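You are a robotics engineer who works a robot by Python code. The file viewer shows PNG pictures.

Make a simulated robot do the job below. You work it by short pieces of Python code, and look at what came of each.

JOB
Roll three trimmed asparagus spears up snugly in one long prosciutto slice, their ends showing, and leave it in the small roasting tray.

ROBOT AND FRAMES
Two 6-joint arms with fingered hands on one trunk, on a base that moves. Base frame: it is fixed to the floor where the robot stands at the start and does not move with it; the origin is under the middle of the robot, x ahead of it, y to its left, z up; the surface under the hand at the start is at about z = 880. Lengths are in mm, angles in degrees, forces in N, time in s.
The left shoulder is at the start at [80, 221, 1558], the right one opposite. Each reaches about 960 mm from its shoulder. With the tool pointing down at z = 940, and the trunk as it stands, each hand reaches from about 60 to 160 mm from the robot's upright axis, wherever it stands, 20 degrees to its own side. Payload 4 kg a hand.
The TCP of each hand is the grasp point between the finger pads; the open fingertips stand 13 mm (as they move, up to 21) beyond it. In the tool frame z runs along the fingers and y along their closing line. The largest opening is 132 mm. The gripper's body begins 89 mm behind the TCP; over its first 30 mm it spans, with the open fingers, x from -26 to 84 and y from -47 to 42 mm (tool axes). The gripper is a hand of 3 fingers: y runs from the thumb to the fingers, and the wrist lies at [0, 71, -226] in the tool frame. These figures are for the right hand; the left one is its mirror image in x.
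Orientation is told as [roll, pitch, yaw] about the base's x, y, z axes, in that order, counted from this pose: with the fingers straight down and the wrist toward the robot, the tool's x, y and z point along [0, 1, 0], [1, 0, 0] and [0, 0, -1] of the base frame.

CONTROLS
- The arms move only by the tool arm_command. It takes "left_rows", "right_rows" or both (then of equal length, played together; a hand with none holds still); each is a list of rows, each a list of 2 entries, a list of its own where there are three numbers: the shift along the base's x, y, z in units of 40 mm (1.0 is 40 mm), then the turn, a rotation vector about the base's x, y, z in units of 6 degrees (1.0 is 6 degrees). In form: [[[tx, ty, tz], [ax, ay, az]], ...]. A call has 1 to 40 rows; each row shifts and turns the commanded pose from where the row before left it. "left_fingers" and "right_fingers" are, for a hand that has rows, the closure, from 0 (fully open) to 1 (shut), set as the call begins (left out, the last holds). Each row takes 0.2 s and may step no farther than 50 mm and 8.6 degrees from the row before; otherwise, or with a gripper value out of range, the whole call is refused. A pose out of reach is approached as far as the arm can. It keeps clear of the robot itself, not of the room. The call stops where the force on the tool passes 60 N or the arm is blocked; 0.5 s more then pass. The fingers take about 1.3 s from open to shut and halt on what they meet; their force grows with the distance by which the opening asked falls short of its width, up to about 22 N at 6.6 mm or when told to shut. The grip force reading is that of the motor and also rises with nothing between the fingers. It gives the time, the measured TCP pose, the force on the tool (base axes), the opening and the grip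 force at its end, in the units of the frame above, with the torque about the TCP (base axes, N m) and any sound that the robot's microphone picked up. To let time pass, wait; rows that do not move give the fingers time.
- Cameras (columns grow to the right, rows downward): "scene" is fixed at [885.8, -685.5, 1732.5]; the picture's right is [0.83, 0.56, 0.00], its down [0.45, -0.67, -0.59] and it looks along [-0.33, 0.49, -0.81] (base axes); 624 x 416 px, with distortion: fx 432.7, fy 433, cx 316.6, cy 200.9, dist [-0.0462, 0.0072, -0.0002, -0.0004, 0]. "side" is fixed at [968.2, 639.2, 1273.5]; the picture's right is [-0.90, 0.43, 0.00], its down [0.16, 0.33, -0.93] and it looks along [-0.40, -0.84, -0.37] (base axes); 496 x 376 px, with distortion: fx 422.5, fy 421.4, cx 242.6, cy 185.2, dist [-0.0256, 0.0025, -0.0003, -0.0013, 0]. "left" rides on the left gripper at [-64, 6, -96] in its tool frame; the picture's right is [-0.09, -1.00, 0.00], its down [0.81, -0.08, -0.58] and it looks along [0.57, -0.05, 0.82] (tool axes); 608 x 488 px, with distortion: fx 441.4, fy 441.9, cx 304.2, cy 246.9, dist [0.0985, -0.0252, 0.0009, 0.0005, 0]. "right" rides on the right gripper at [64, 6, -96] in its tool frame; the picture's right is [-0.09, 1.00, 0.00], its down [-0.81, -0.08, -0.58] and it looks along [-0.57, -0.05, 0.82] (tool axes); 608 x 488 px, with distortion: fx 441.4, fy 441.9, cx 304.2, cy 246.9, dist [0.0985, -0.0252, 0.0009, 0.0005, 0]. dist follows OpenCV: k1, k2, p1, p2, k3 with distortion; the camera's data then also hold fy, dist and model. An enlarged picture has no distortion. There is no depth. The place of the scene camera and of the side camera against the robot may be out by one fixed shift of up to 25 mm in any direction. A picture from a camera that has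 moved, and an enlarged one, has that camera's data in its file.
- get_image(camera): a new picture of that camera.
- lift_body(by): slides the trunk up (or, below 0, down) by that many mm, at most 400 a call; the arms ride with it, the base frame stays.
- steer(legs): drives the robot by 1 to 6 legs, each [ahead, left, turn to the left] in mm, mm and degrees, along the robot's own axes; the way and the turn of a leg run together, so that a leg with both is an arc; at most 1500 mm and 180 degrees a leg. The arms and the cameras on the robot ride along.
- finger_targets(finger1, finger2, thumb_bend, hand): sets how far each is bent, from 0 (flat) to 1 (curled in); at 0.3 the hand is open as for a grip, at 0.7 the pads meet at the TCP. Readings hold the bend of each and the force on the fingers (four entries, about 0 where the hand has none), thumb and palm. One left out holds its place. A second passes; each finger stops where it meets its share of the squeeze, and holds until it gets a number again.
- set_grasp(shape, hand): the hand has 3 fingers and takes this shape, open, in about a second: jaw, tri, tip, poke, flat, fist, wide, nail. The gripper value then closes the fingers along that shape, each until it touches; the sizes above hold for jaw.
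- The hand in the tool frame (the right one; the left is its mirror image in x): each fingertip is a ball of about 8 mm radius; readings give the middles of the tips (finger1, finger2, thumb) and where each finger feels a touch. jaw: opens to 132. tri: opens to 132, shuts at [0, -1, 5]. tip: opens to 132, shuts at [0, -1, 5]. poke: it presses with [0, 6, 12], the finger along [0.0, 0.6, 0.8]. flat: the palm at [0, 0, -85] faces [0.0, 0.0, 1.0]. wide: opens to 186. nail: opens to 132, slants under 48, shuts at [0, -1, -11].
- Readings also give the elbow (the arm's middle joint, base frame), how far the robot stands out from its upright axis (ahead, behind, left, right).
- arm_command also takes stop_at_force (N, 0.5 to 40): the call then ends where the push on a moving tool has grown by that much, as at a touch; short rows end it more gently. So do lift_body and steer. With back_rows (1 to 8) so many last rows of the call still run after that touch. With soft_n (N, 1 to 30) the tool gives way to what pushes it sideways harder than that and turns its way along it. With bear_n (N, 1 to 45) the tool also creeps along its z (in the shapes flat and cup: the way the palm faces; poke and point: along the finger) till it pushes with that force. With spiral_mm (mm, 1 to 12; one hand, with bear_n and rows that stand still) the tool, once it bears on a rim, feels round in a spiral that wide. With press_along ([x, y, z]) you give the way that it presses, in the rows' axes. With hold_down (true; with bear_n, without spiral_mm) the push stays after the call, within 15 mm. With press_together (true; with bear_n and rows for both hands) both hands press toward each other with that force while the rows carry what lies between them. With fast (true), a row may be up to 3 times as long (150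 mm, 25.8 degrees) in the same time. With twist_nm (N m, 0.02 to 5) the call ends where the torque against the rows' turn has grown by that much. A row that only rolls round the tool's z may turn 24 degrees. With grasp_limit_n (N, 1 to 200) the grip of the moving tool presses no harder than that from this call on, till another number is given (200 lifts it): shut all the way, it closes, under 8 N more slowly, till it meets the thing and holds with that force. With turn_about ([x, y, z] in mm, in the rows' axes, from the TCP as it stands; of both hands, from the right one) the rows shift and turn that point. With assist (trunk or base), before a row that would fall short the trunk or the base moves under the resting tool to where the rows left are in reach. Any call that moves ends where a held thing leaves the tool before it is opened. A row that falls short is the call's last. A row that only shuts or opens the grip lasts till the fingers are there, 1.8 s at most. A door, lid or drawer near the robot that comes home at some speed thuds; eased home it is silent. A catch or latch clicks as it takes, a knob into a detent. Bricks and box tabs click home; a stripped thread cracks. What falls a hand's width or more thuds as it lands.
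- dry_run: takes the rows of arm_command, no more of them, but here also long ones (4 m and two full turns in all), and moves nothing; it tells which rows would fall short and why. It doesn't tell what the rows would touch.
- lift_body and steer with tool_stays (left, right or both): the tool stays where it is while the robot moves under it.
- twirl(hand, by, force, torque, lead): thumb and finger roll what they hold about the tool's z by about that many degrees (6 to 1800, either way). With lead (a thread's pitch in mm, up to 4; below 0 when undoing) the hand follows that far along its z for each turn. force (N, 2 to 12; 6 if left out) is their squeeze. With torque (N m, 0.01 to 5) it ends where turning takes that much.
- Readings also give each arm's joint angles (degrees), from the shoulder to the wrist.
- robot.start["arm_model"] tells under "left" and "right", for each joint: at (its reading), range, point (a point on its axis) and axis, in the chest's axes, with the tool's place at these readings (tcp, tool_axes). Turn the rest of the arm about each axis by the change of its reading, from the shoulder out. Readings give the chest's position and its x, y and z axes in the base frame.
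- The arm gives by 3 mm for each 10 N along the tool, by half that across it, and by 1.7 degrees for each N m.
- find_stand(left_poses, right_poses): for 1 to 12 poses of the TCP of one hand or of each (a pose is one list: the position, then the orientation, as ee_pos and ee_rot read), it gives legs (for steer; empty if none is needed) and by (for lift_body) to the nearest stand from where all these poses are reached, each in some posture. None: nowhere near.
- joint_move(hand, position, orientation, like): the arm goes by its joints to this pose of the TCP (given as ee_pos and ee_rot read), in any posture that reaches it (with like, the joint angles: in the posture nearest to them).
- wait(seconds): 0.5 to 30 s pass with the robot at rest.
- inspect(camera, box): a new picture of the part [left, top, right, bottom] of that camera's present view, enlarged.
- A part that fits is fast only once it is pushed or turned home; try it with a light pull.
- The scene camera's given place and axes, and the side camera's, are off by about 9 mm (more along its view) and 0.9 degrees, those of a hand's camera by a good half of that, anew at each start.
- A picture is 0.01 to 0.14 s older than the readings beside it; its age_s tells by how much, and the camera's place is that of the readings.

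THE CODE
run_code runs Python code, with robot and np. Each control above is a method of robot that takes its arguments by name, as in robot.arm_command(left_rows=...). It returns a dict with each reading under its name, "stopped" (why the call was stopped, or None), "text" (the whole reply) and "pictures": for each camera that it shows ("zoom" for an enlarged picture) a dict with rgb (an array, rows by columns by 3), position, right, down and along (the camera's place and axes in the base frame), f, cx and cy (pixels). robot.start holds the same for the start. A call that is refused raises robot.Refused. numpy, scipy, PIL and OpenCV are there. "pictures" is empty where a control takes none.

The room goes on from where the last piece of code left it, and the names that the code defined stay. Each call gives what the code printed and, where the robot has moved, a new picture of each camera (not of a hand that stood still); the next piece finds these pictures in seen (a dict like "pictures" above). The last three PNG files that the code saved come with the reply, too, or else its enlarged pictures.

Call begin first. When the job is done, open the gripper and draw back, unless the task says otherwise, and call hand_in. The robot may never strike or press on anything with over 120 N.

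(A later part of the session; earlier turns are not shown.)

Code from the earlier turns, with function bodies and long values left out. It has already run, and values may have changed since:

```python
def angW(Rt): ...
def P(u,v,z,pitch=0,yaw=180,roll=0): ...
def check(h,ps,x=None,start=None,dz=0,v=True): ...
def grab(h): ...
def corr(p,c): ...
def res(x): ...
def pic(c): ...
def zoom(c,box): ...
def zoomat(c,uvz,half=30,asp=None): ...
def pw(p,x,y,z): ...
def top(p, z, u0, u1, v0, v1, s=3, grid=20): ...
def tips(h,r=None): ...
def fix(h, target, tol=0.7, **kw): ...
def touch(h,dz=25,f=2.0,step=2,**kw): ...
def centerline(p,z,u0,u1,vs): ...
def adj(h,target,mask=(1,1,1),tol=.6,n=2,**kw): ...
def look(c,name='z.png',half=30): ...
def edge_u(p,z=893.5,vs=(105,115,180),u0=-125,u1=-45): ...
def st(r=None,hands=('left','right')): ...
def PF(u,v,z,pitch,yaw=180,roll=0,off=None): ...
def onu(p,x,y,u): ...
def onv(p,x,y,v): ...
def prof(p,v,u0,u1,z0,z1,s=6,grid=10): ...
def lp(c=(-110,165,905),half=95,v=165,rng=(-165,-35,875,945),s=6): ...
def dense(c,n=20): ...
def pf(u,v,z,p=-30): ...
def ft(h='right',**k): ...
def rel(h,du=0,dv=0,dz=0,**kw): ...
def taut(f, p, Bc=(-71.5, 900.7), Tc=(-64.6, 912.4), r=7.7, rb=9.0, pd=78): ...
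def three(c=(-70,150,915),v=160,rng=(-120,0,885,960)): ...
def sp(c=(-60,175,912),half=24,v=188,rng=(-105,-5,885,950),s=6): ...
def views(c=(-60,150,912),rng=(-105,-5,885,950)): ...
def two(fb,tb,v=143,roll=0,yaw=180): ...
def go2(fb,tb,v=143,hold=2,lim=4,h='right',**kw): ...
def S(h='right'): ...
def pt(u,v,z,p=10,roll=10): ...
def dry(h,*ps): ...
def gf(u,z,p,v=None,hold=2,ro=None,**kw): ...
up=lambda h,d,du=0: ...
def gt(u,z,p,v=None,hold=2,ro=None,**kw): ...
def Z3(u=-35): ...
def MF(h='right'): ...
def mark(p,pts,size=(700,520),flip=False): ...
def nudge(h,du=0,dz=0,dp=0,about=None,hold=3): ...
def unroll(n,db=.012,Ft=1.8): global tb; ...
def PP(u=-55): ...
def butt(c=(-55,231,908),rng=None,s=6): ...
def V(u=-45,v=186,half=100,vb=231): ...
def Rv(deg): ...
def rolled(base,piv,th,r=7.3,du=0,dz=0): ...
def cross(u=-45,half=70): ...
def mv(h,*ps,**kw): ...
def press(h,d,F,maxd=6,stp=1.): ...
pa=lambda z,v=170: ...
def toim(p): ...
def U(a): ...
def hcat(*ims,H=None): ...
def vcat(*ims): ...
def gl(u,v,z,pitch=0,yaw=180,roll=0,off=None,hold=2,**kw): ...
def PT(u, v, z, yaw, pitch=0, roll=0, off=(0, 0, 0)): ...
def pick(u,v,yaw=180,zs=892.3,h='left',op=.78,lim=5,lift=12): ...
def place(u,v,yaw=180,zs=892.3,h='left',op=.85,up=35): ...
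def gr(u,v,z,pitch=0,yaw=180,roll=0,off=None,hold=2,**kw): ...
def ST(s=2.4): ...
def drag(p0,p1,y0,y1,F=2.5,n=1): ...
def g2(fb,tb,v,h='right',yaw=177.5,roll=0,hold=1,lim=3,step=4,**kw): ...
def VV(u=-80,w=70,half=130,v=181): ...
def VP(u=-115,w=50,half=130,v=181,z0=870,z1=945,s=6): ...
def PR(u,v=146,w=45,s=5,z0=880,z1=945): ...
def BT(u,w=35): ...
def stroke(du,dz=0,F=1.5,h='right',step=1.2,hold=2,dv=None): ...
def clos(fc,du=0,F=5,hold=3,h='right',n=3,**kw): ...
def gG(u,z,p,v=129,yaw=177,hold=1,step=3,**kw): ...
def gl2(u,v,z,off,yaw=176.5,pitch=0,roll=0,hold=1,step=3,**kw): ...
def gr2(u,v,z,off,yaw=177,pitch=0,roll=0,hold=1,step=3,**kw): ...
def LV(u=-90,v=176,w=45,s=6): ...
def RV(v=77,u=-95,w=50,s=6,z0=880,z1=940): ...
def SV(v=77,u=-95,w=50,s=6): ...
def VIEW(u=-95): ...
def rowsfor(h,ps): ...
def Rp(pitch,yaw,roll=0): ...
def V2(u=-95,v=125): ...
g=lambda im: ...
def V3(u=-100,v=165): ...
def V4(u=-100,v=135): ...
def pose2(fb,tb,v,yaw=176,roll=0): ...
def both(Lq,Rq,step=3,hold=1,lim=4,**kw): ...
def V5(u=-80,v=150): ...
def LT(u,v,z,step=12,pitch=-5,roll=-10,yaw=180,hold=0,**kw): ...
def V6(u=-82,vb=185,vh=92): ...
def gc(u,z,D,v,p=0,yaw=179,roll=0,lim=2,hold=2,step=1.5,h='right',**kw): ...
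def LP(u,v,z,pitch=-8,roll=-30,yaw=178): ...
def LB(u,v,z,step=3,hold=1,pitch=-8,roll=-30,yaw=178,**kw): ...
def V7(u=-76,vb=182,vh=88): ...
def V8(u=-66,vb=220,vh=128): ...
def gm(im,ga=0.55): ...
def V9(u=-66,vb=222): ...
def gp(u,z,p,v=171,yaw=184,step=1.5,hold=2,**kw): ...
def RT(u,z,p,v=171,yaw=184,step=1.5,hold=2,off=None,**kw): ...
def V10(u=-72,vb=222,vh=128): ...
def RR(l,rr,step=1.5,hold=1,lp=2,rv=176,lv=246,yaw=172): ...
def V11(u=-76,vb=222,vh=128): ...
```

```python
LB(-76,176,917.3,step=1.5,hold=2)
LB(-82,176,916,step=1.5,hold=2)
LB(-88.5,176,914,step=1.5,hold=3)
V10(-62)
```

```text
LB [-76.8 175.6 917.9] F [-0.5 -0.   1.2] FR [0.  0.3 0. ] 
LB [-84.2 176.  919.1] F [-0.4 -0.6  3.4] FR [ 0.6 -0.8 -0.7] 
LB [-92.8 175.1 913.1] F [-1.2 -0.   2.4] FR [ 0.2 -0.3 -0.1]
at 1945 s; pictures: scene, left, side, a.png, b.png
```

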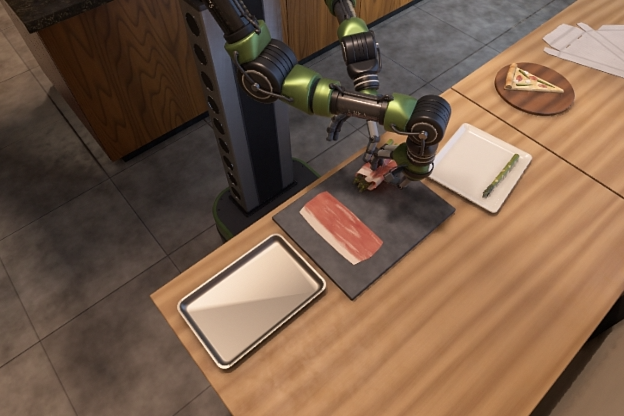

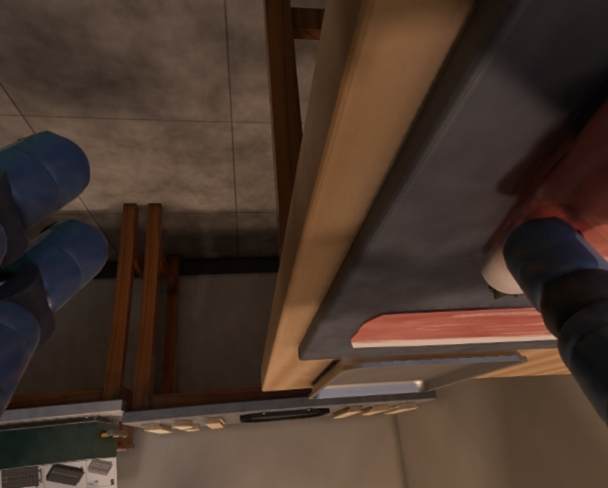

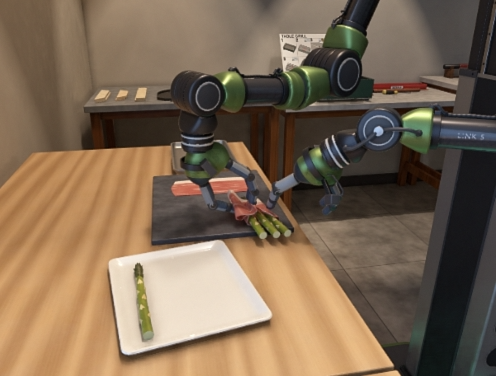

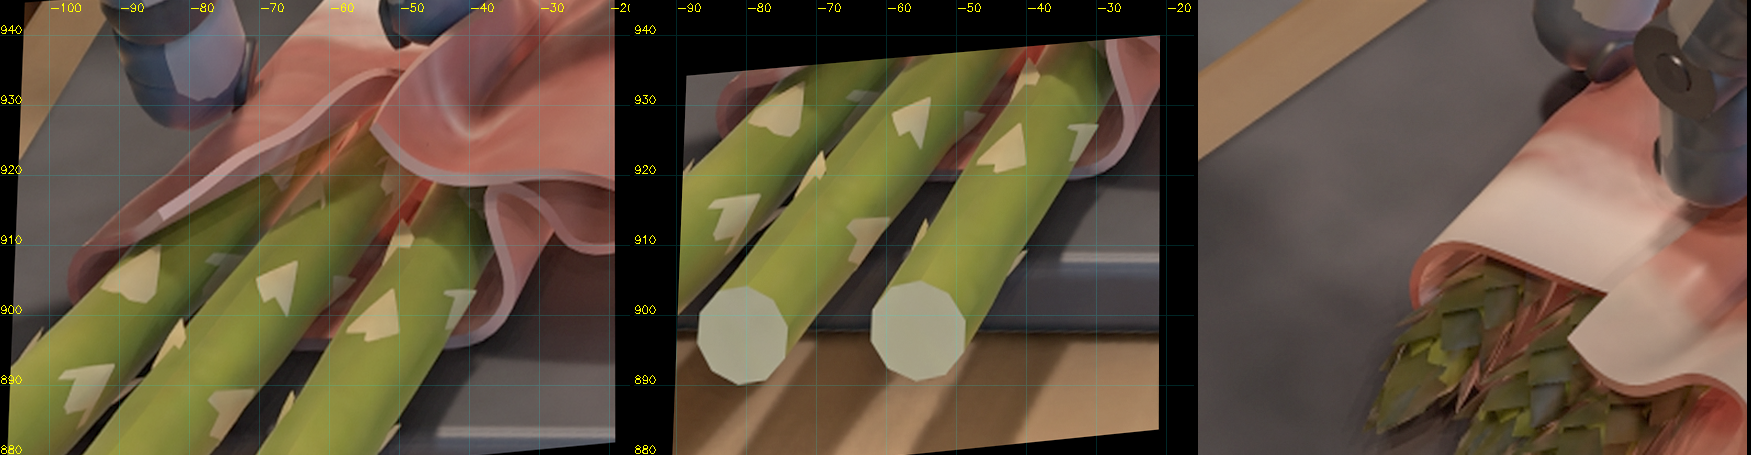

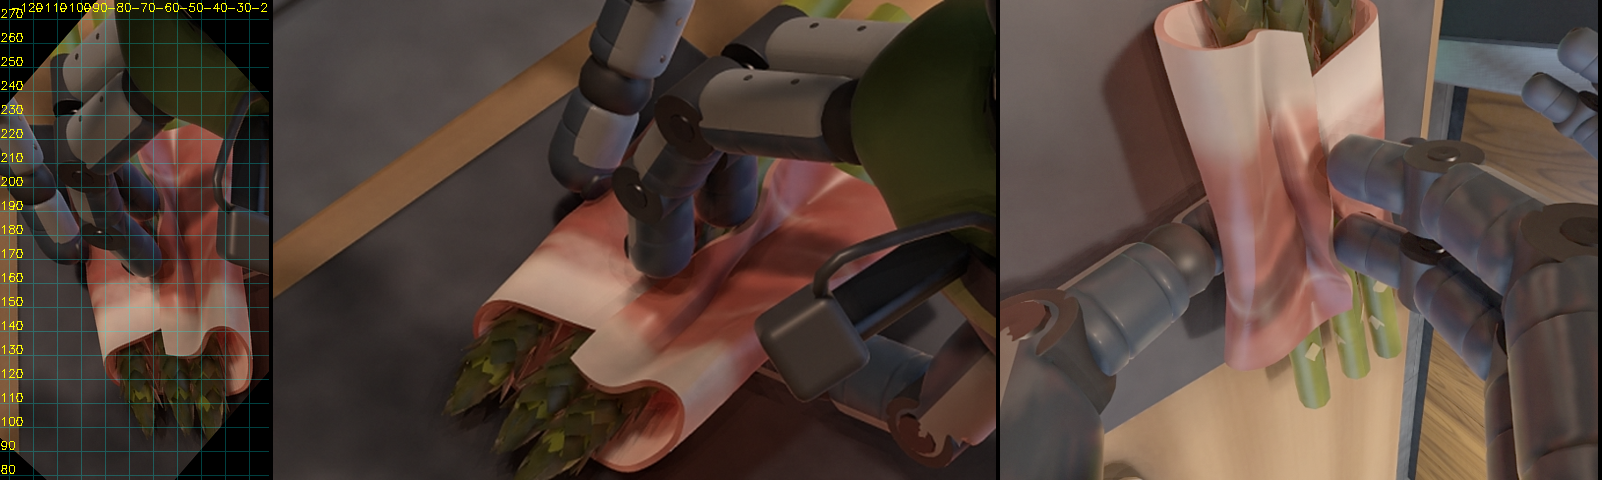

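```python
gp(-35,925,36,v=170,yaw=183,hold=0,step=3)
gp(-28,950,28,v=168,yaw=183,hold=0,step=6)
g2((-105,950),(-22,950),125,yaw=180,hold=0,step=10,lim=8)
g2((-108,925),(-22,915),108,yaw=180,hold=0,step=8,lim=8)
g2((-110,912),(-25,902.5),108,yaw=180,hold=2,step=4,lim=8)
def V12(u=-66):
    p1_=zoomat('scene',(u,175,900),42)
    hcat(top(p1_,901,u-62,u+62,78,282,s=3.6,grid=10),gm(p1_['rgb'],.8),H=734).save('b.png')
    hcat(prof(zoomat('side',(u,222,912),24),222,u-45,u+50,880,945,s=7),prof(zoomat('side',(u,268,908),20),268,u-40,u+40,880,945,s=7),g(zoomat('scene',(u-6,128,906),17)['rgb']).copy()[:,60:560],H=455).save('a.png')
V12()
```

```text
R uvz [-32.2 171.9 928.1] pyr [  36.2 -176.1   -2.8] F [0.2 0.1 0.1] w 21.2 gf 0.2 ff [0.1, 0.0, 0.1, 0.0, 0.1, 0.0] | cmd [-32.2 171.9 928.1]
STOPPED stopped in row 3 (right hand): the held thing left the tool; the commanded pose is now the measured one
f [-50.9 936.6] t [-18.6 915.3] v 170.0 D 38.7 F None g 0.0 
f [-45.1 959.6] t [-10.2 942.9] v 169.4 D 38.7 F None g 0.0 
f [-105.1  953.2] t [-23.6 952.8] v 123.5 p -0 F [0.9 0.5 0.6] ff [0.1 0.  0.1] 
f [-109.3  925.6] t [-25.4 915.3] v 106.7 p 7 F [-0.3  0.3  0.4] ff [0. 0. 0.] 
f [-109.6  911.7] t [-25.7 901.7] v 106.2 p 6 F [-0.   0.2  0. ] ff [0.  0.  0.1]
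at 1953 s; pictures: scene, right, side, b.png, a.png
```

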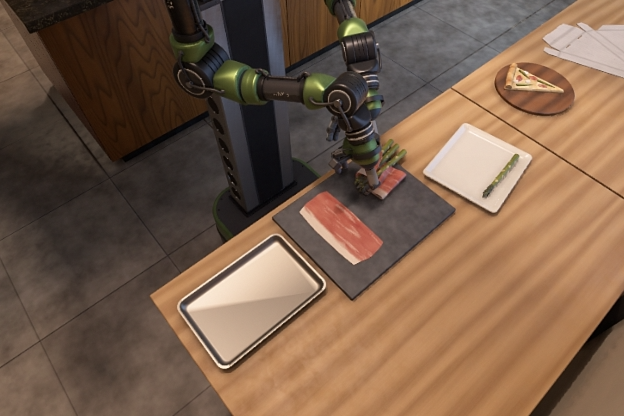

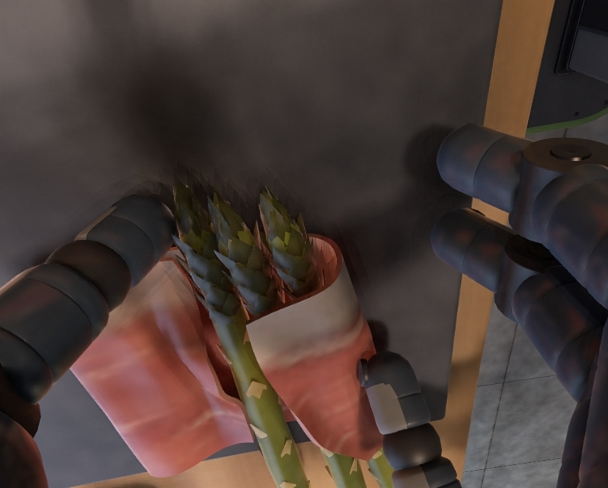

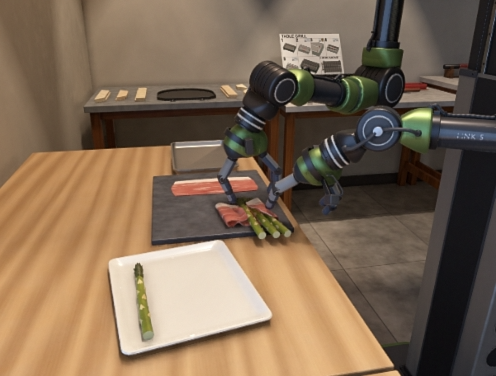

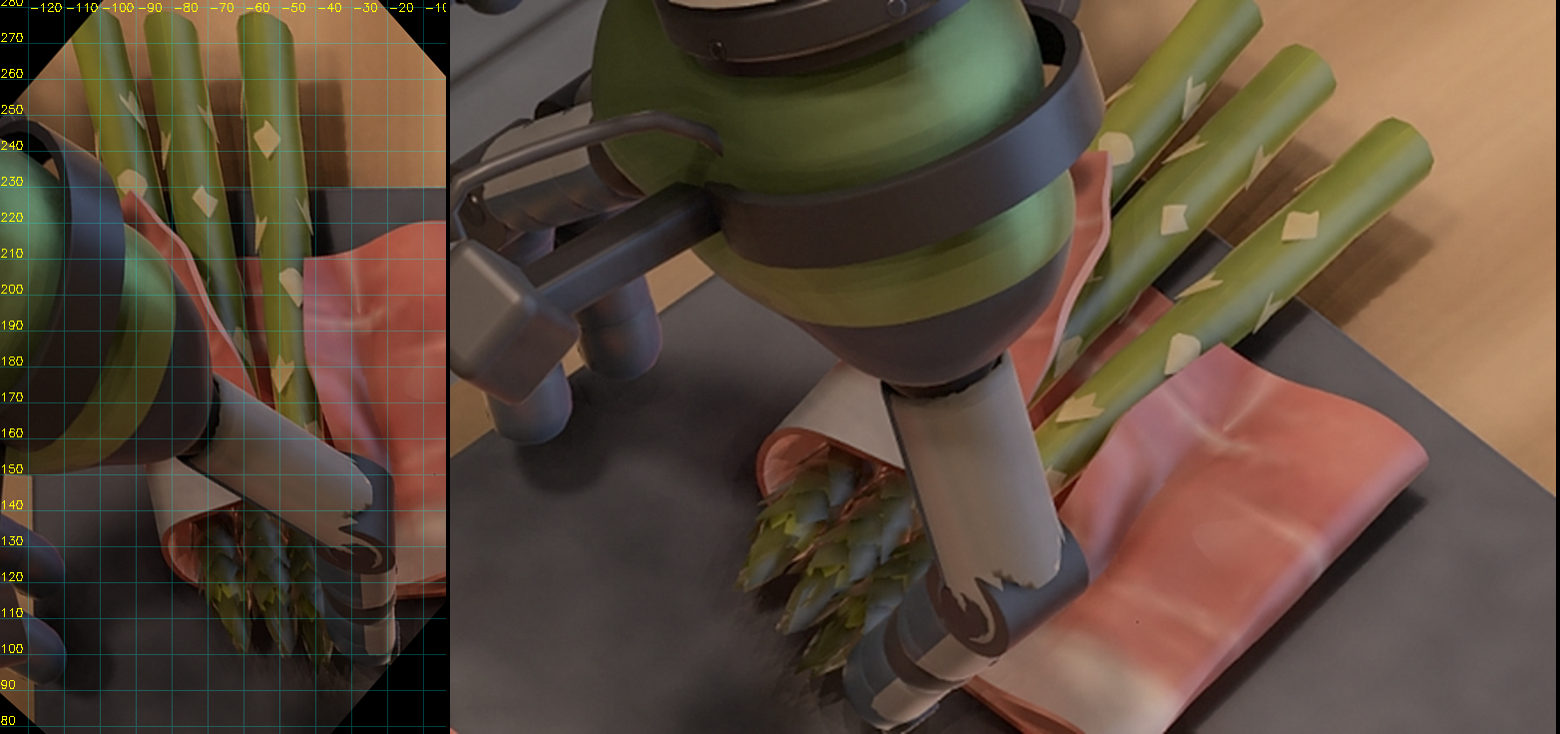

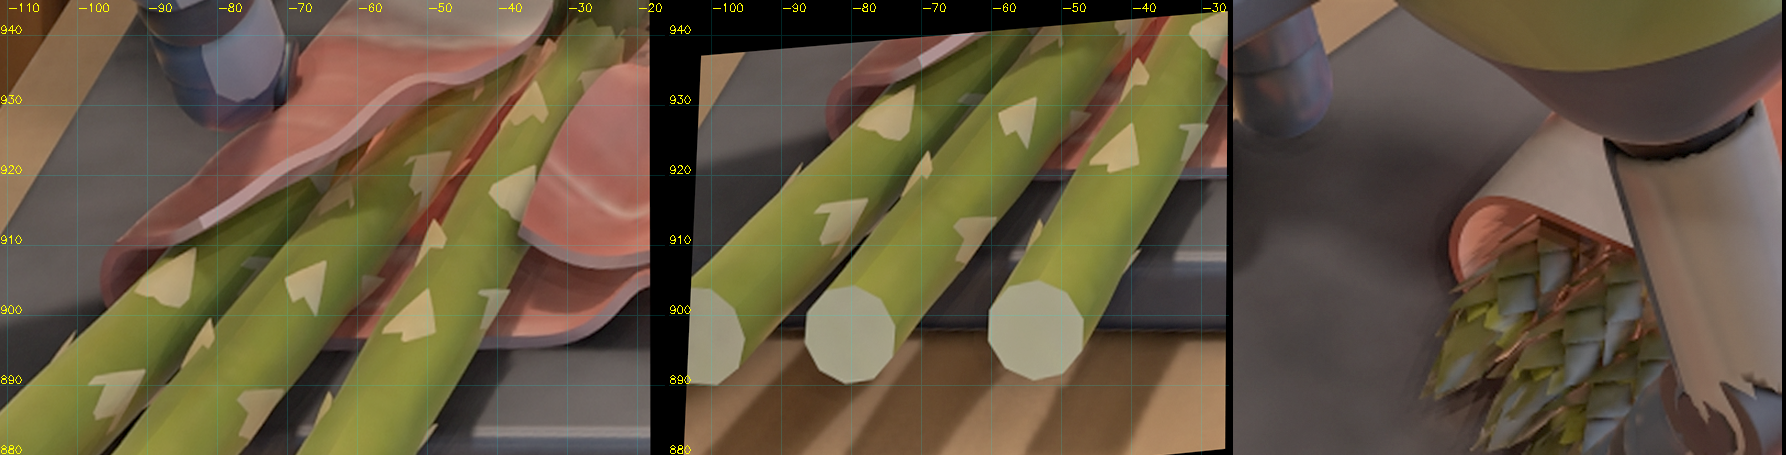

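```python
gp(-80,907.6,6,v=109,yaw=180,hold=1,step=2)
gp(-92,907.6,6,v=109,yaw=180,hold=2,step=2)
print(tips('left')[2],MF('left'))
V12()
```

```text
f [-123.4  912.6] t [-37.2 904.8] v 107.8 D 86.6 F None g 0.1 
f [-135.2  911.9] t [-48.9 904.1] v 108.0 D 86.6 F [ 0.3  0.  -0.2] g 0.0 
[-92.3 173.7 913.5] [-0.6  0.3  1.2]
at 1957 s; pictures: scene, right, side, b.png, a.png
```

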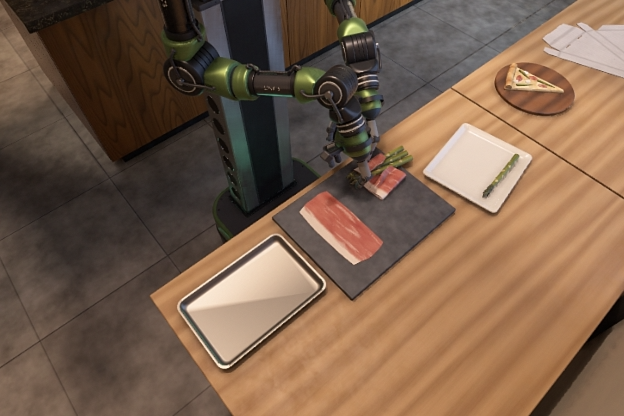

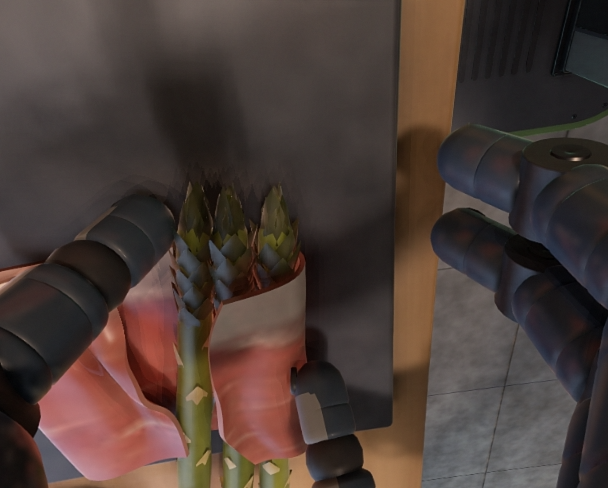

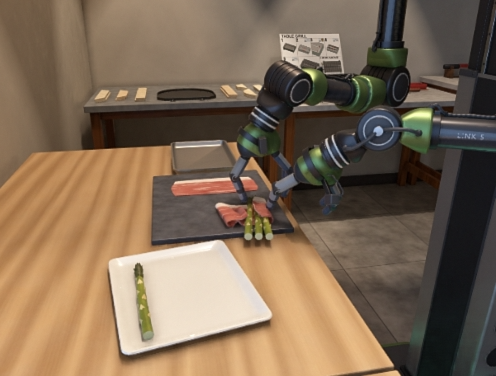

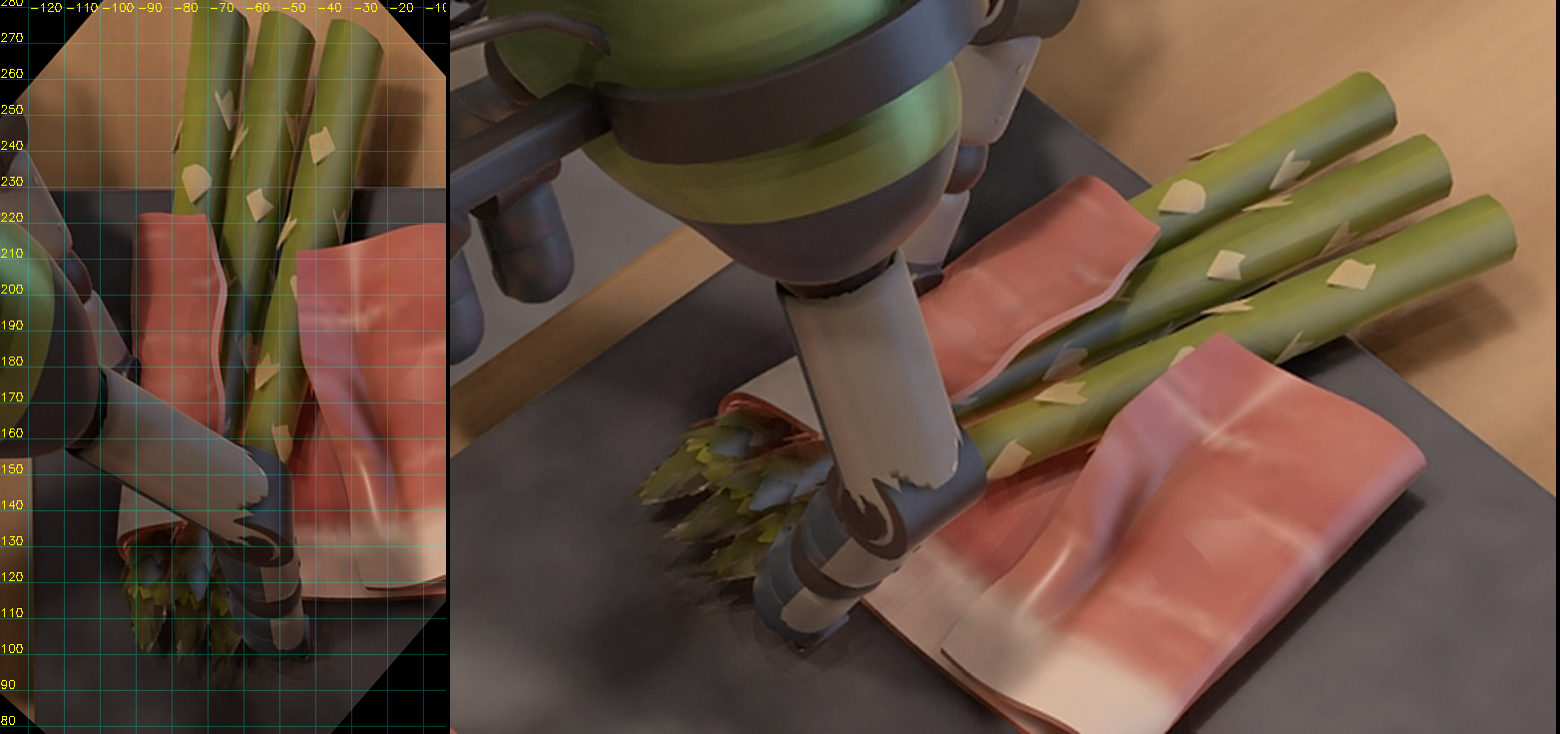

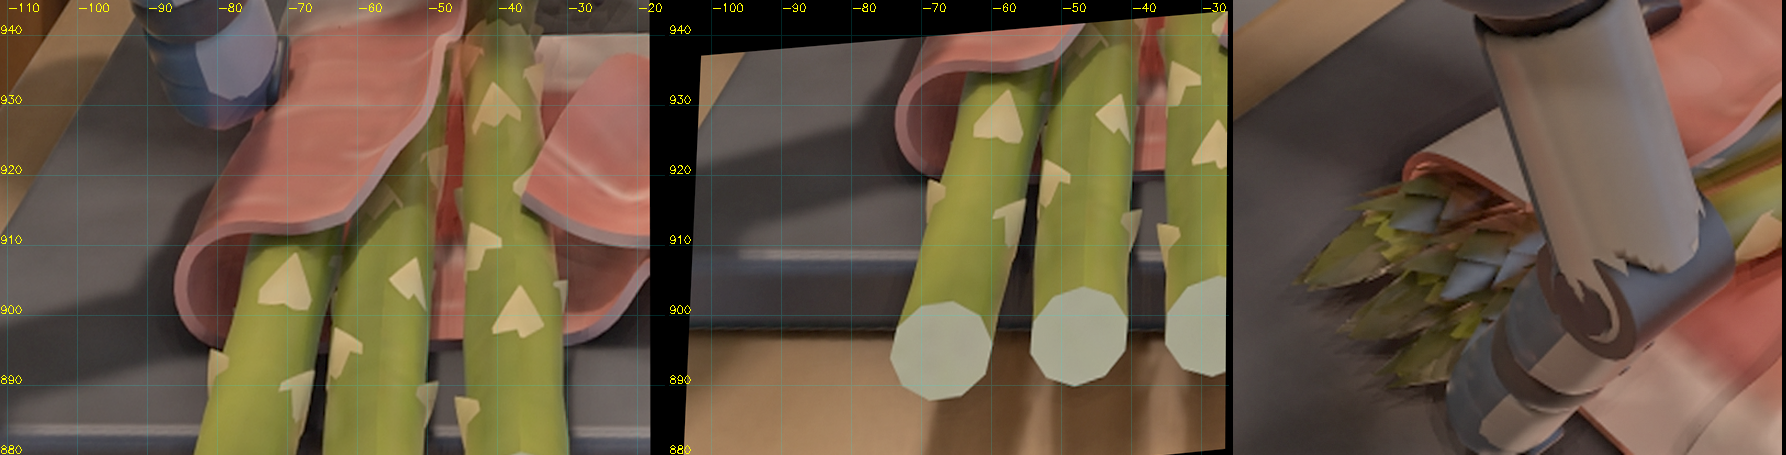

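```python
gp(-88,915,3,v=109,yaw=180,hold=0,step=4)
g2((-108,935),(-50,955),112,yaw=180,hold=0,step=8,lim=8)
g2((-102,926),(-48,951),138,yaw=178,hold=0,step=6,lim=8)
g2((-97.5,916),(-43.5,941),138,yaw=178,hold=2,step=3,lim=8)
for k in range(4):
    r=gp(-69.5+0.7*k,927-1.2*k,-25,v=138,yaw=178,hold=3,step=1.2)
    if MF('right')[2]>0.8: break
V12()
```

```text
f [-131.3  917.2] t [-46.4 914.7] v 107.0 D 85.0 F None g 0.0 
f [-106.4  938.3] t [-49.9 958. ] v 110.6 p -19 F [ 0.9 -0.6 -0.1] ff [0. 0. 0.] 
f [-101.9  928.5] t [-48.4 953.7] v 136.2 p -25 F [ 0.7  0.3 -0.2] ff [0.1 0.  0. ] 
f [-98.7 917.1] t [-45.1 942.3] v 135.4 p -25 F [0.4 0.1 0.1] ff [0.  0.1 0. ] 
f [-96.8 915.5] t [-43.8 942. ] v 135.4 D 59.2 F [ 0.3 -0.  -0.2] g 0.0 
f [-97.1 914. ] t [-44.1 940.5] v 136.2 D 59.2 F [ 0.  -0.2 -0.1] g 0.0 
f [-94.2 912.2] t [-41.2 938.7] v 136.5 D 59.2 F [ 0.1  0.2 -0.5] g 0.0 
f [-95.2 913. ] t [-42.2 939.5] v 136.7 D 59.2 F [ 0.  -0.1  0.2] g 0.0
at 1966 s; pictures: scene, right, side, b.png, a.png
```

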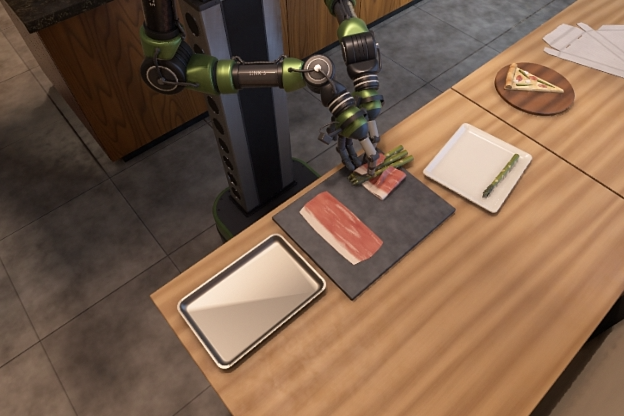

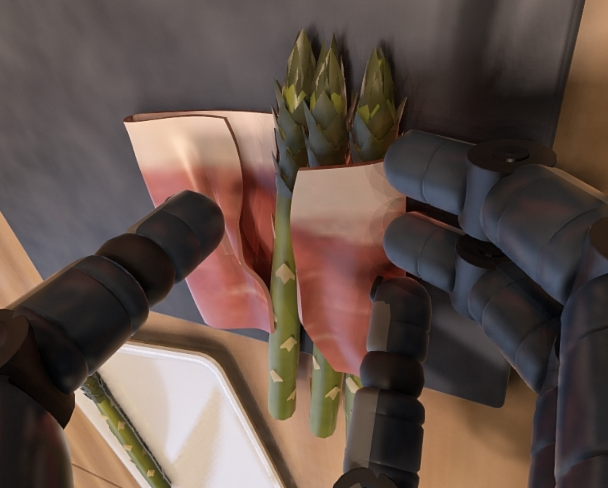

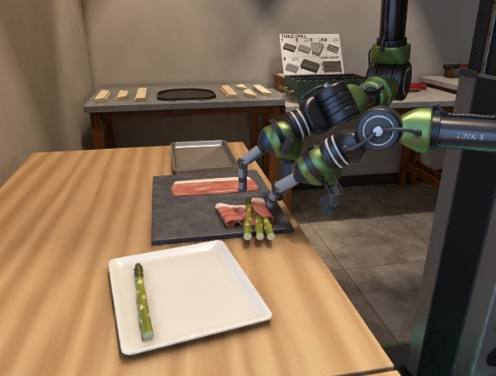

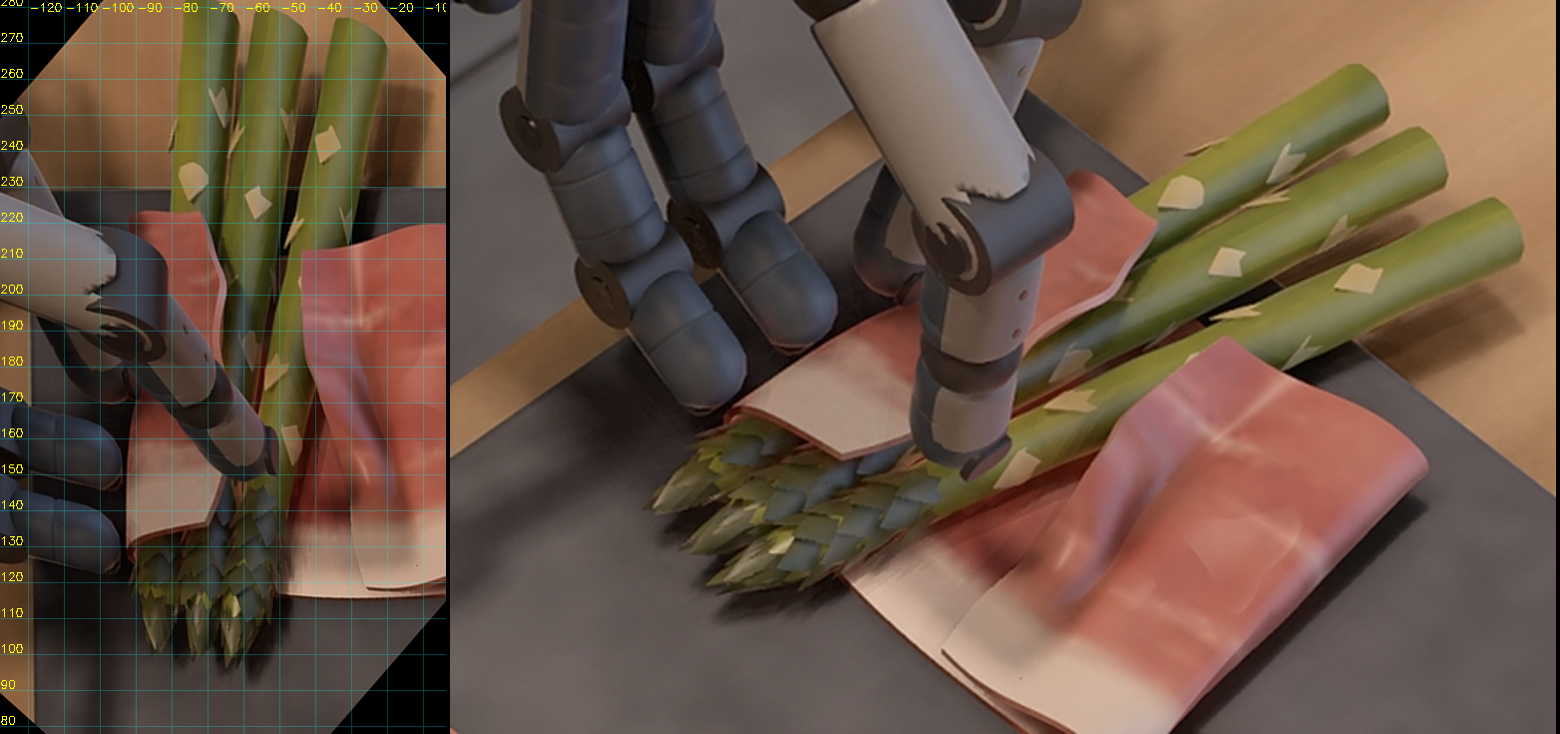

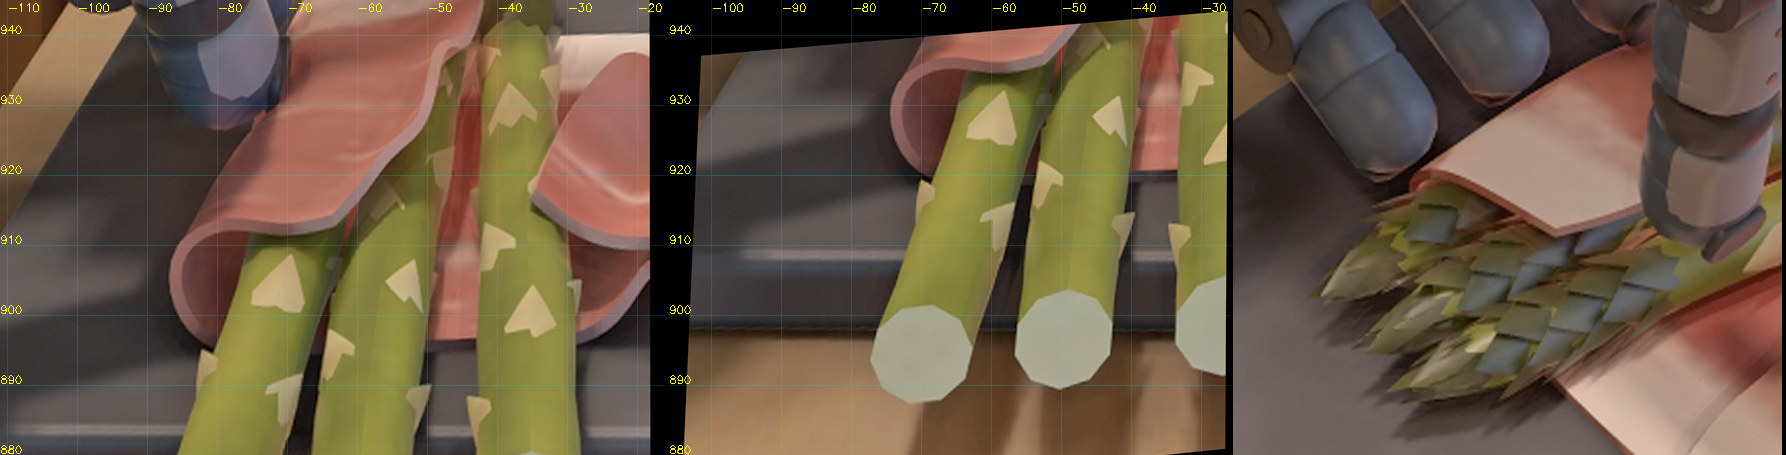

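```python
LB(-93,178,920,step=2,hold=0)
LB(-96,215,945,step=8,hold=0)
LB(-60,262,960,step=12,hold=0)
gp(-68,926,-25,v=167,yaw=179,hold=1,step=4)
for k in range(5):
    r=gp(-64.5+0.6*k,925-1.2*k,-25,v=167,yaw=179,hold=3,step=1.5)
    if MF('right')[2]>0.8: break
V12()
```

```text
LB [-96.5 177.1 919.7] F [ 0.6 -0.  -1.1] FR [0.5 0.4 0.5] 
LB [-100.4  213.1  944.4] F [ 0.1  0.4 -0.1] FR [0.3 0.4 0.3] 
LB [-65.3 259.7 960.9] F [-0.5 -0.7 -0.4] FR [0.4 1.3 0. ] 
f [-95.3 914.6] t [-42.4 941.1] v 165.4 D 59.2 F None g 0.1 
f [-91.2 913.5] t [-38.2 940. ] v 164.7 D 59.2 F [-0.1 -0.2 -0.2] g 0.1 
f [-92.1 912.8] t [-39.1 939.3] v 164.0 D 59.2 F [ 0.3 -0.2 -0.2] g 0.0 
f [-90.2 910.6] t [-37.3 937.1] v 164.9 D 59.2 F [-0.1  0.2  0.3] g 0.1 
f [-90.  909.7] t [-37.1 936.2] v 165.8 D 59.2 F [-0.2 -0.   0.6] g 0.1 
f [-89.9 910. ] t [-36.8 936.3] v 166.1 D 59.2 F [-0.8 -0.3  2.3] g 0.1 
at 1978 s; pictures: scene, right, left, side, b.png, a.png
```

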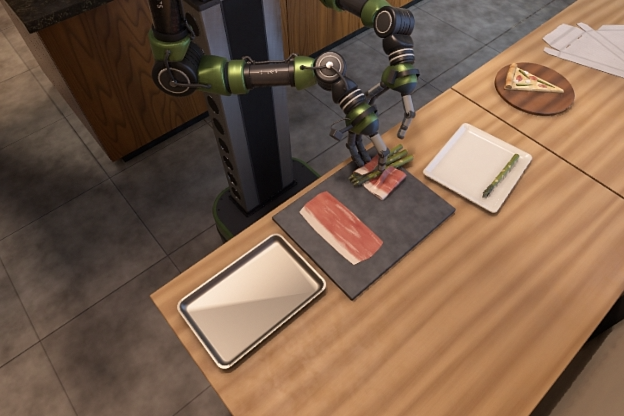

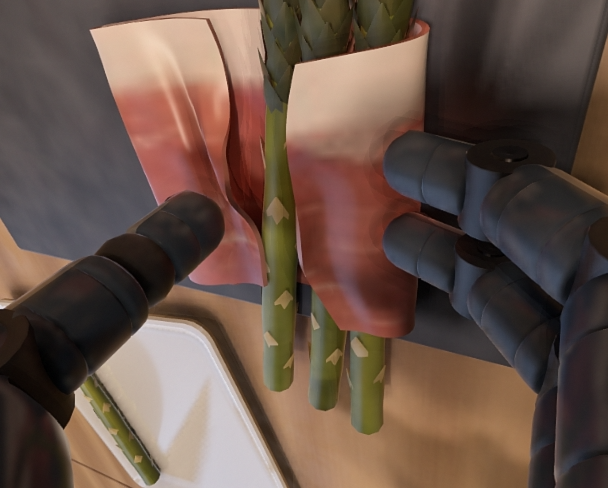

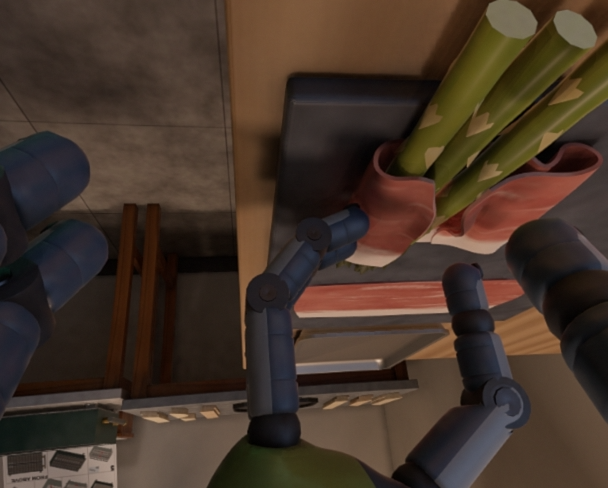

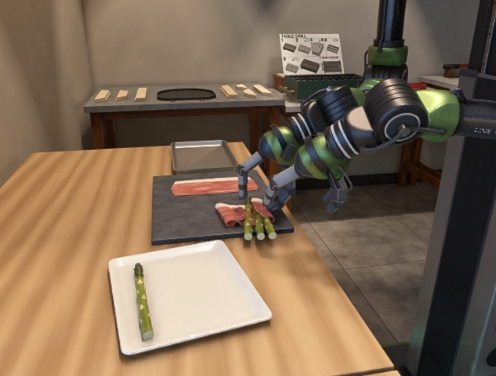

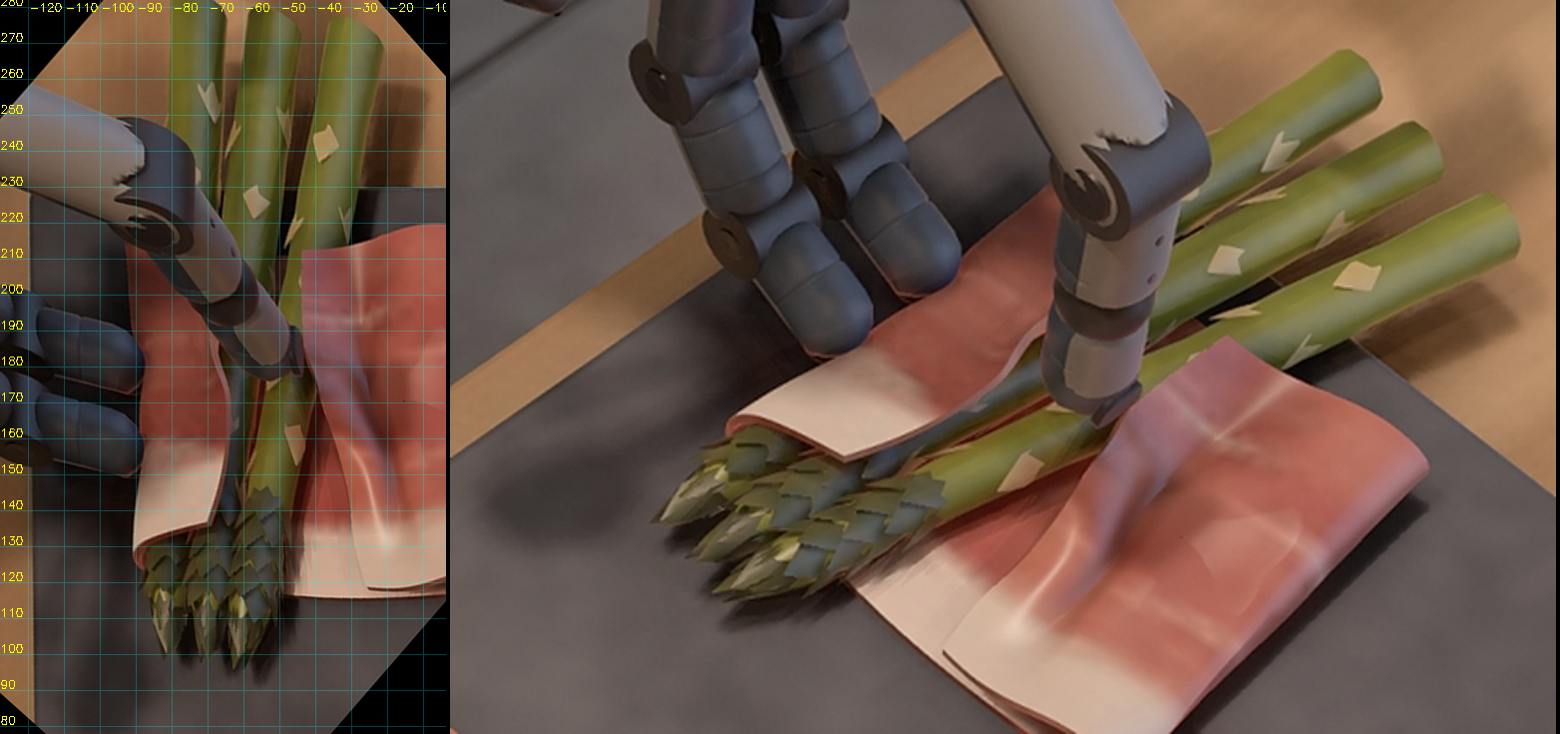

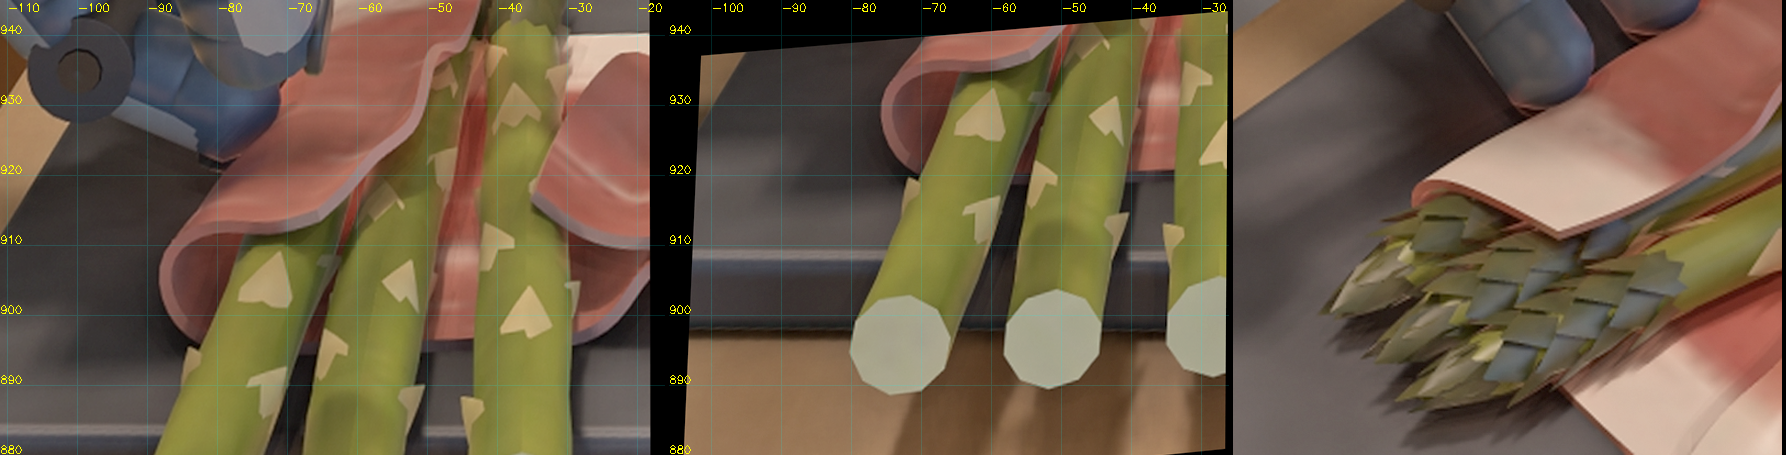

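```python
def pushax(u0,u1,v1,v0=292):
    LB(u0+3,v0+8,930,step=12,hold=0,pitch=2)
    LB(u0+3,v0+2,902,step=6,hold=0,pitch=2)
    t=tips('left')[2]; du=u0-t[0]; dz=901.5-t[2]; dv=v0-t[1]
    LB(u0+3+du,v0+2+dv-6,902+dz,step=3,hold=0,pitch=2)
    LB(u1+3+du,v1+2+dv,902+dz,step=2,hold=1,pitch=2,stop_at_force=5)
    LB(u1+3+du,v1+2+dv+12,904+dz,step=5,hold=0,pitch=2)
    LB(u1+3+du,v1+2+dv+20,928,step=8,hold=0,pitch=2)
pushax(-27,-32,262)
pushax(-50.5,-53.5,262,v0=295)
V12()
```

```text
L uvz [-120.   263.7  954.9] pyr [ -6.  178.2 -30.4] F [-0.3 -0.5 -0.5] w 102.2 gf 0.1 ff [0.0, 0.1, 0.0, 0.0, 0.0, 0.1] | cmd [-120.   263.7  954.9]
  > left hand out of reach, approached as far as the arm can: row 1 (row 1: joint 6 at its end (1 is at the shoulder); short by 5.0 mm and 1.0 degrees)
LB [-60.5 263.1 957.9] F [-0.3 -0.5 -0.5] FR [-1.4  0.7  3. ] 
L uvz [-116.7  263.9  950.4] pyr [ -5.6 178.5 -30.2] F [0.1 0.2 0. ] w 102.2 gf 0.1 ff [0.0, 0.1, 0.1, 0.0, 0.1, 0.0] | cmd [-116.7  263.9  950.4]
  > left hand out of reach, approached as far as the arm can: row 2 (row 2: joint 6 at its end (1 is at the shoulder); short by 7.0 mm and 1.0 degrees)
LB [-57.1 263.3 952.9] F [0.1 0.2 0. ] FR [-1.1 -1.4  1.7] 
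L uvz [-111.7  266.3  944.4] pyr [ -5.  178.8 -30. ] F [ 0.1  0.7 -0.1] w 102.2 gf 0.1 ff [0.0, 0.0, 0.1, 0.0, 0.0, 0.1] | cmd [-111.7  266.3  944.4]
  > left hand out of reach, approached as far as the arm can: row 4 (row 4: joint 6 at its end (1 is at the shoulder); short by 5.0 mm and 1.0 degrees)
LB [-52.1 265.6 946.1] F [ 0.1  0.7 -0.1] FR [-1.   0.2  2.4] 
L uvz [-107.8  266.3  936.2] pyr [ -4.5 179.8 -29.4] F [-0.5  0.2  0.6] w 102.2 gf 0.1 ff [0.1, 0.0, 0.0, 0.1, 0.1, 0.0] | cmd [-107.8  266.3  936.2]
  > left hand out of reach, approached as far as the arm can: row 6 (row 6: joint 6 at its end (1 is at the shoulder); short by 4.0 mm and 1.0 degrees)
LB [-48.2 266.2 937. ] F [-0.5  0.2  0.6] FR [-0.7  0.3  1.8] 
L uvz [-104.7  267.5  932.1] pyr [  -3.9 -179.9  -29.4] F [ 0.3  0.1 -0.2] w 102.2 gf 0.1 ff [0.0, 0.0, 0.0, 0.0, 0.0, 0.1] | cmd [-104.7  267.5  932.1]
  > left hand out of reach, approached as far as the arm can: row 2 (row 2: joint 6 at its end (1 is at the shoulder); short by 6.0 mm and 1.0 degrees)
LB [-45.1 267.5 932.3] F [ 0.3  0.1 -0.2] FR [-0.2  0.7  0.7] 
L uvz [-101.8  268.7  933. ] pyr [ -3.9 180.  -29.4] F [-0.1  0.2 -0.1] w 102.2 gf 0.0 ff [0.0, 0.1, 0.0, 0.0, 0.0, 0.0] | cmd [-101.8  268.7  933. ]
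  > left hand out of reach, approached as far as the arm can: row 1 (row 1: joint 6 at its end (1 is at the shoulder); short by 5.0 mm and 1.0 degrees)
LB [-42.2 268.5 933.2] F [-0.1  0.2 -0.1] FR [-1.7  0.1  2.1] 
L uvz [-102.6  269.8  933.3] pyr [  -3.5 -179.8  -29.1] F [0.2 0.8 0.2] w 102.2 gf 0.1 ff [0.0, 0.0, 0.0, 0.0, 0.0, 0.1] | cmd [-102.6  269.8  933.3]
  > left hand out of reach, approached as far as the arm can: row 1 (row 1: joint 6 at its end (1 is at the shoulder); short by 8.0 mm and 1.0 degrees)
LB [-43.  269.7 932.9] F [0.2 0.8 0.2] FR [-0.4 -0.   1.1] 
L uvz [-103.4  271.2  931.8] pyr [  -3.  -179.9  -28.9] F [-0.3  0.3  0.3] w 102.2 gf 0.1 ff [0.0, 0.1, 0.0, 0.0, 0.0, 0.0] | cmd [-103.4  271.2  931.8]
  > left hand out of reach, approached as far as the arm can: row 1 (row 1: joint 6 at its end (1 is at the shoulder); short by 5.0 mm and 1.0 degrees)
LB [-43.8 270.6 931.1] F [-0.3  0.3  0.3] FR [-0.   0.5  1.4] 
L uvz [-102.8  272.   928.4] pyr [  -2.5 -179.4  -28.7] F [ 0.   0.7 -0.3] w 102.2 gf 0.0 ff [0.1, 0.0, 0.1, 0.0, 0.0, 0.0] | cmd [-102.8  272.   928.4]
  > left hand out of reach, approached as far as the arm can: row 3 (row 3: joint 6 at its end (1 is at the shoulder); short by 5.0 mm and 1.0 degrees)
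LB [-43.2 271.6 927. ] F [ 0.   0.7 -0.3] FR [-0.2 -1.   1.1] 
L uvz [-104.2  273.   924.8] pyr [  -2.1 -179.1  -28.7] F [-0.7 -0.2 -0.4] w 102.2 gf 0.0 ff [0.1, 0.0, 0.0, 0.0, 0.1, 0.0] | cmd [-104.2  273.   924.8]
  > left hand out of reach, approached as far as the arm can: row 4 (row 4: joint 6 at its end (1 is at the shoulder); short by 4.0 mm and 1.0 degrees)
LB [-44.6 272.8 922.8] F [-0.7 -0.2 -0.4] FR [-0.2 -0.9  0.3] 
L uvz [-106.1  272.2  921.3] pyr [  -1.4 -178.7  -28.6] F [-0.1 -0.  -0.7] w 102.2 gf 0.0 ff [0.1, 0.0, 0.0, 0.1, 0.0, 0.1] | cmd [-106.1  272.2  921.3]
  > left hand out of reach, approached as far as the arm can: row 2 (row 2: joint 6 at its end (1 is at the shoulder); short by 7.0 mm and 1.0 degrees)
LB [-46.5 272.  918.5] F [-0.1 -0.  -0.7] FR [-0.8 -0.1  0.9] 
L uvz [-106.6  274.2  922.8] pyr [  -1.4 -178.7  -28.6] F [ 0.1  0.1 -0.5] w 102.2 gf 0.0 ff [0.0, 0.0, 0.1, 0.1, 0.0, 0.0] | cmd [-106.6  274.2  922.8]
  > left hand out of reach, approached as far as the arm can: row 1 (row 1: joint 6 at its end (1 is at the shoulder); short by 6.0 mm and 1.0 degrees)
LB [-47.  273.9 920. ] F [ 0.1  0.1 -0.5] FR [-0.8 -0.   0.8]
at 1988 s; pictures: scene, left, side, b.png, a.png
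```

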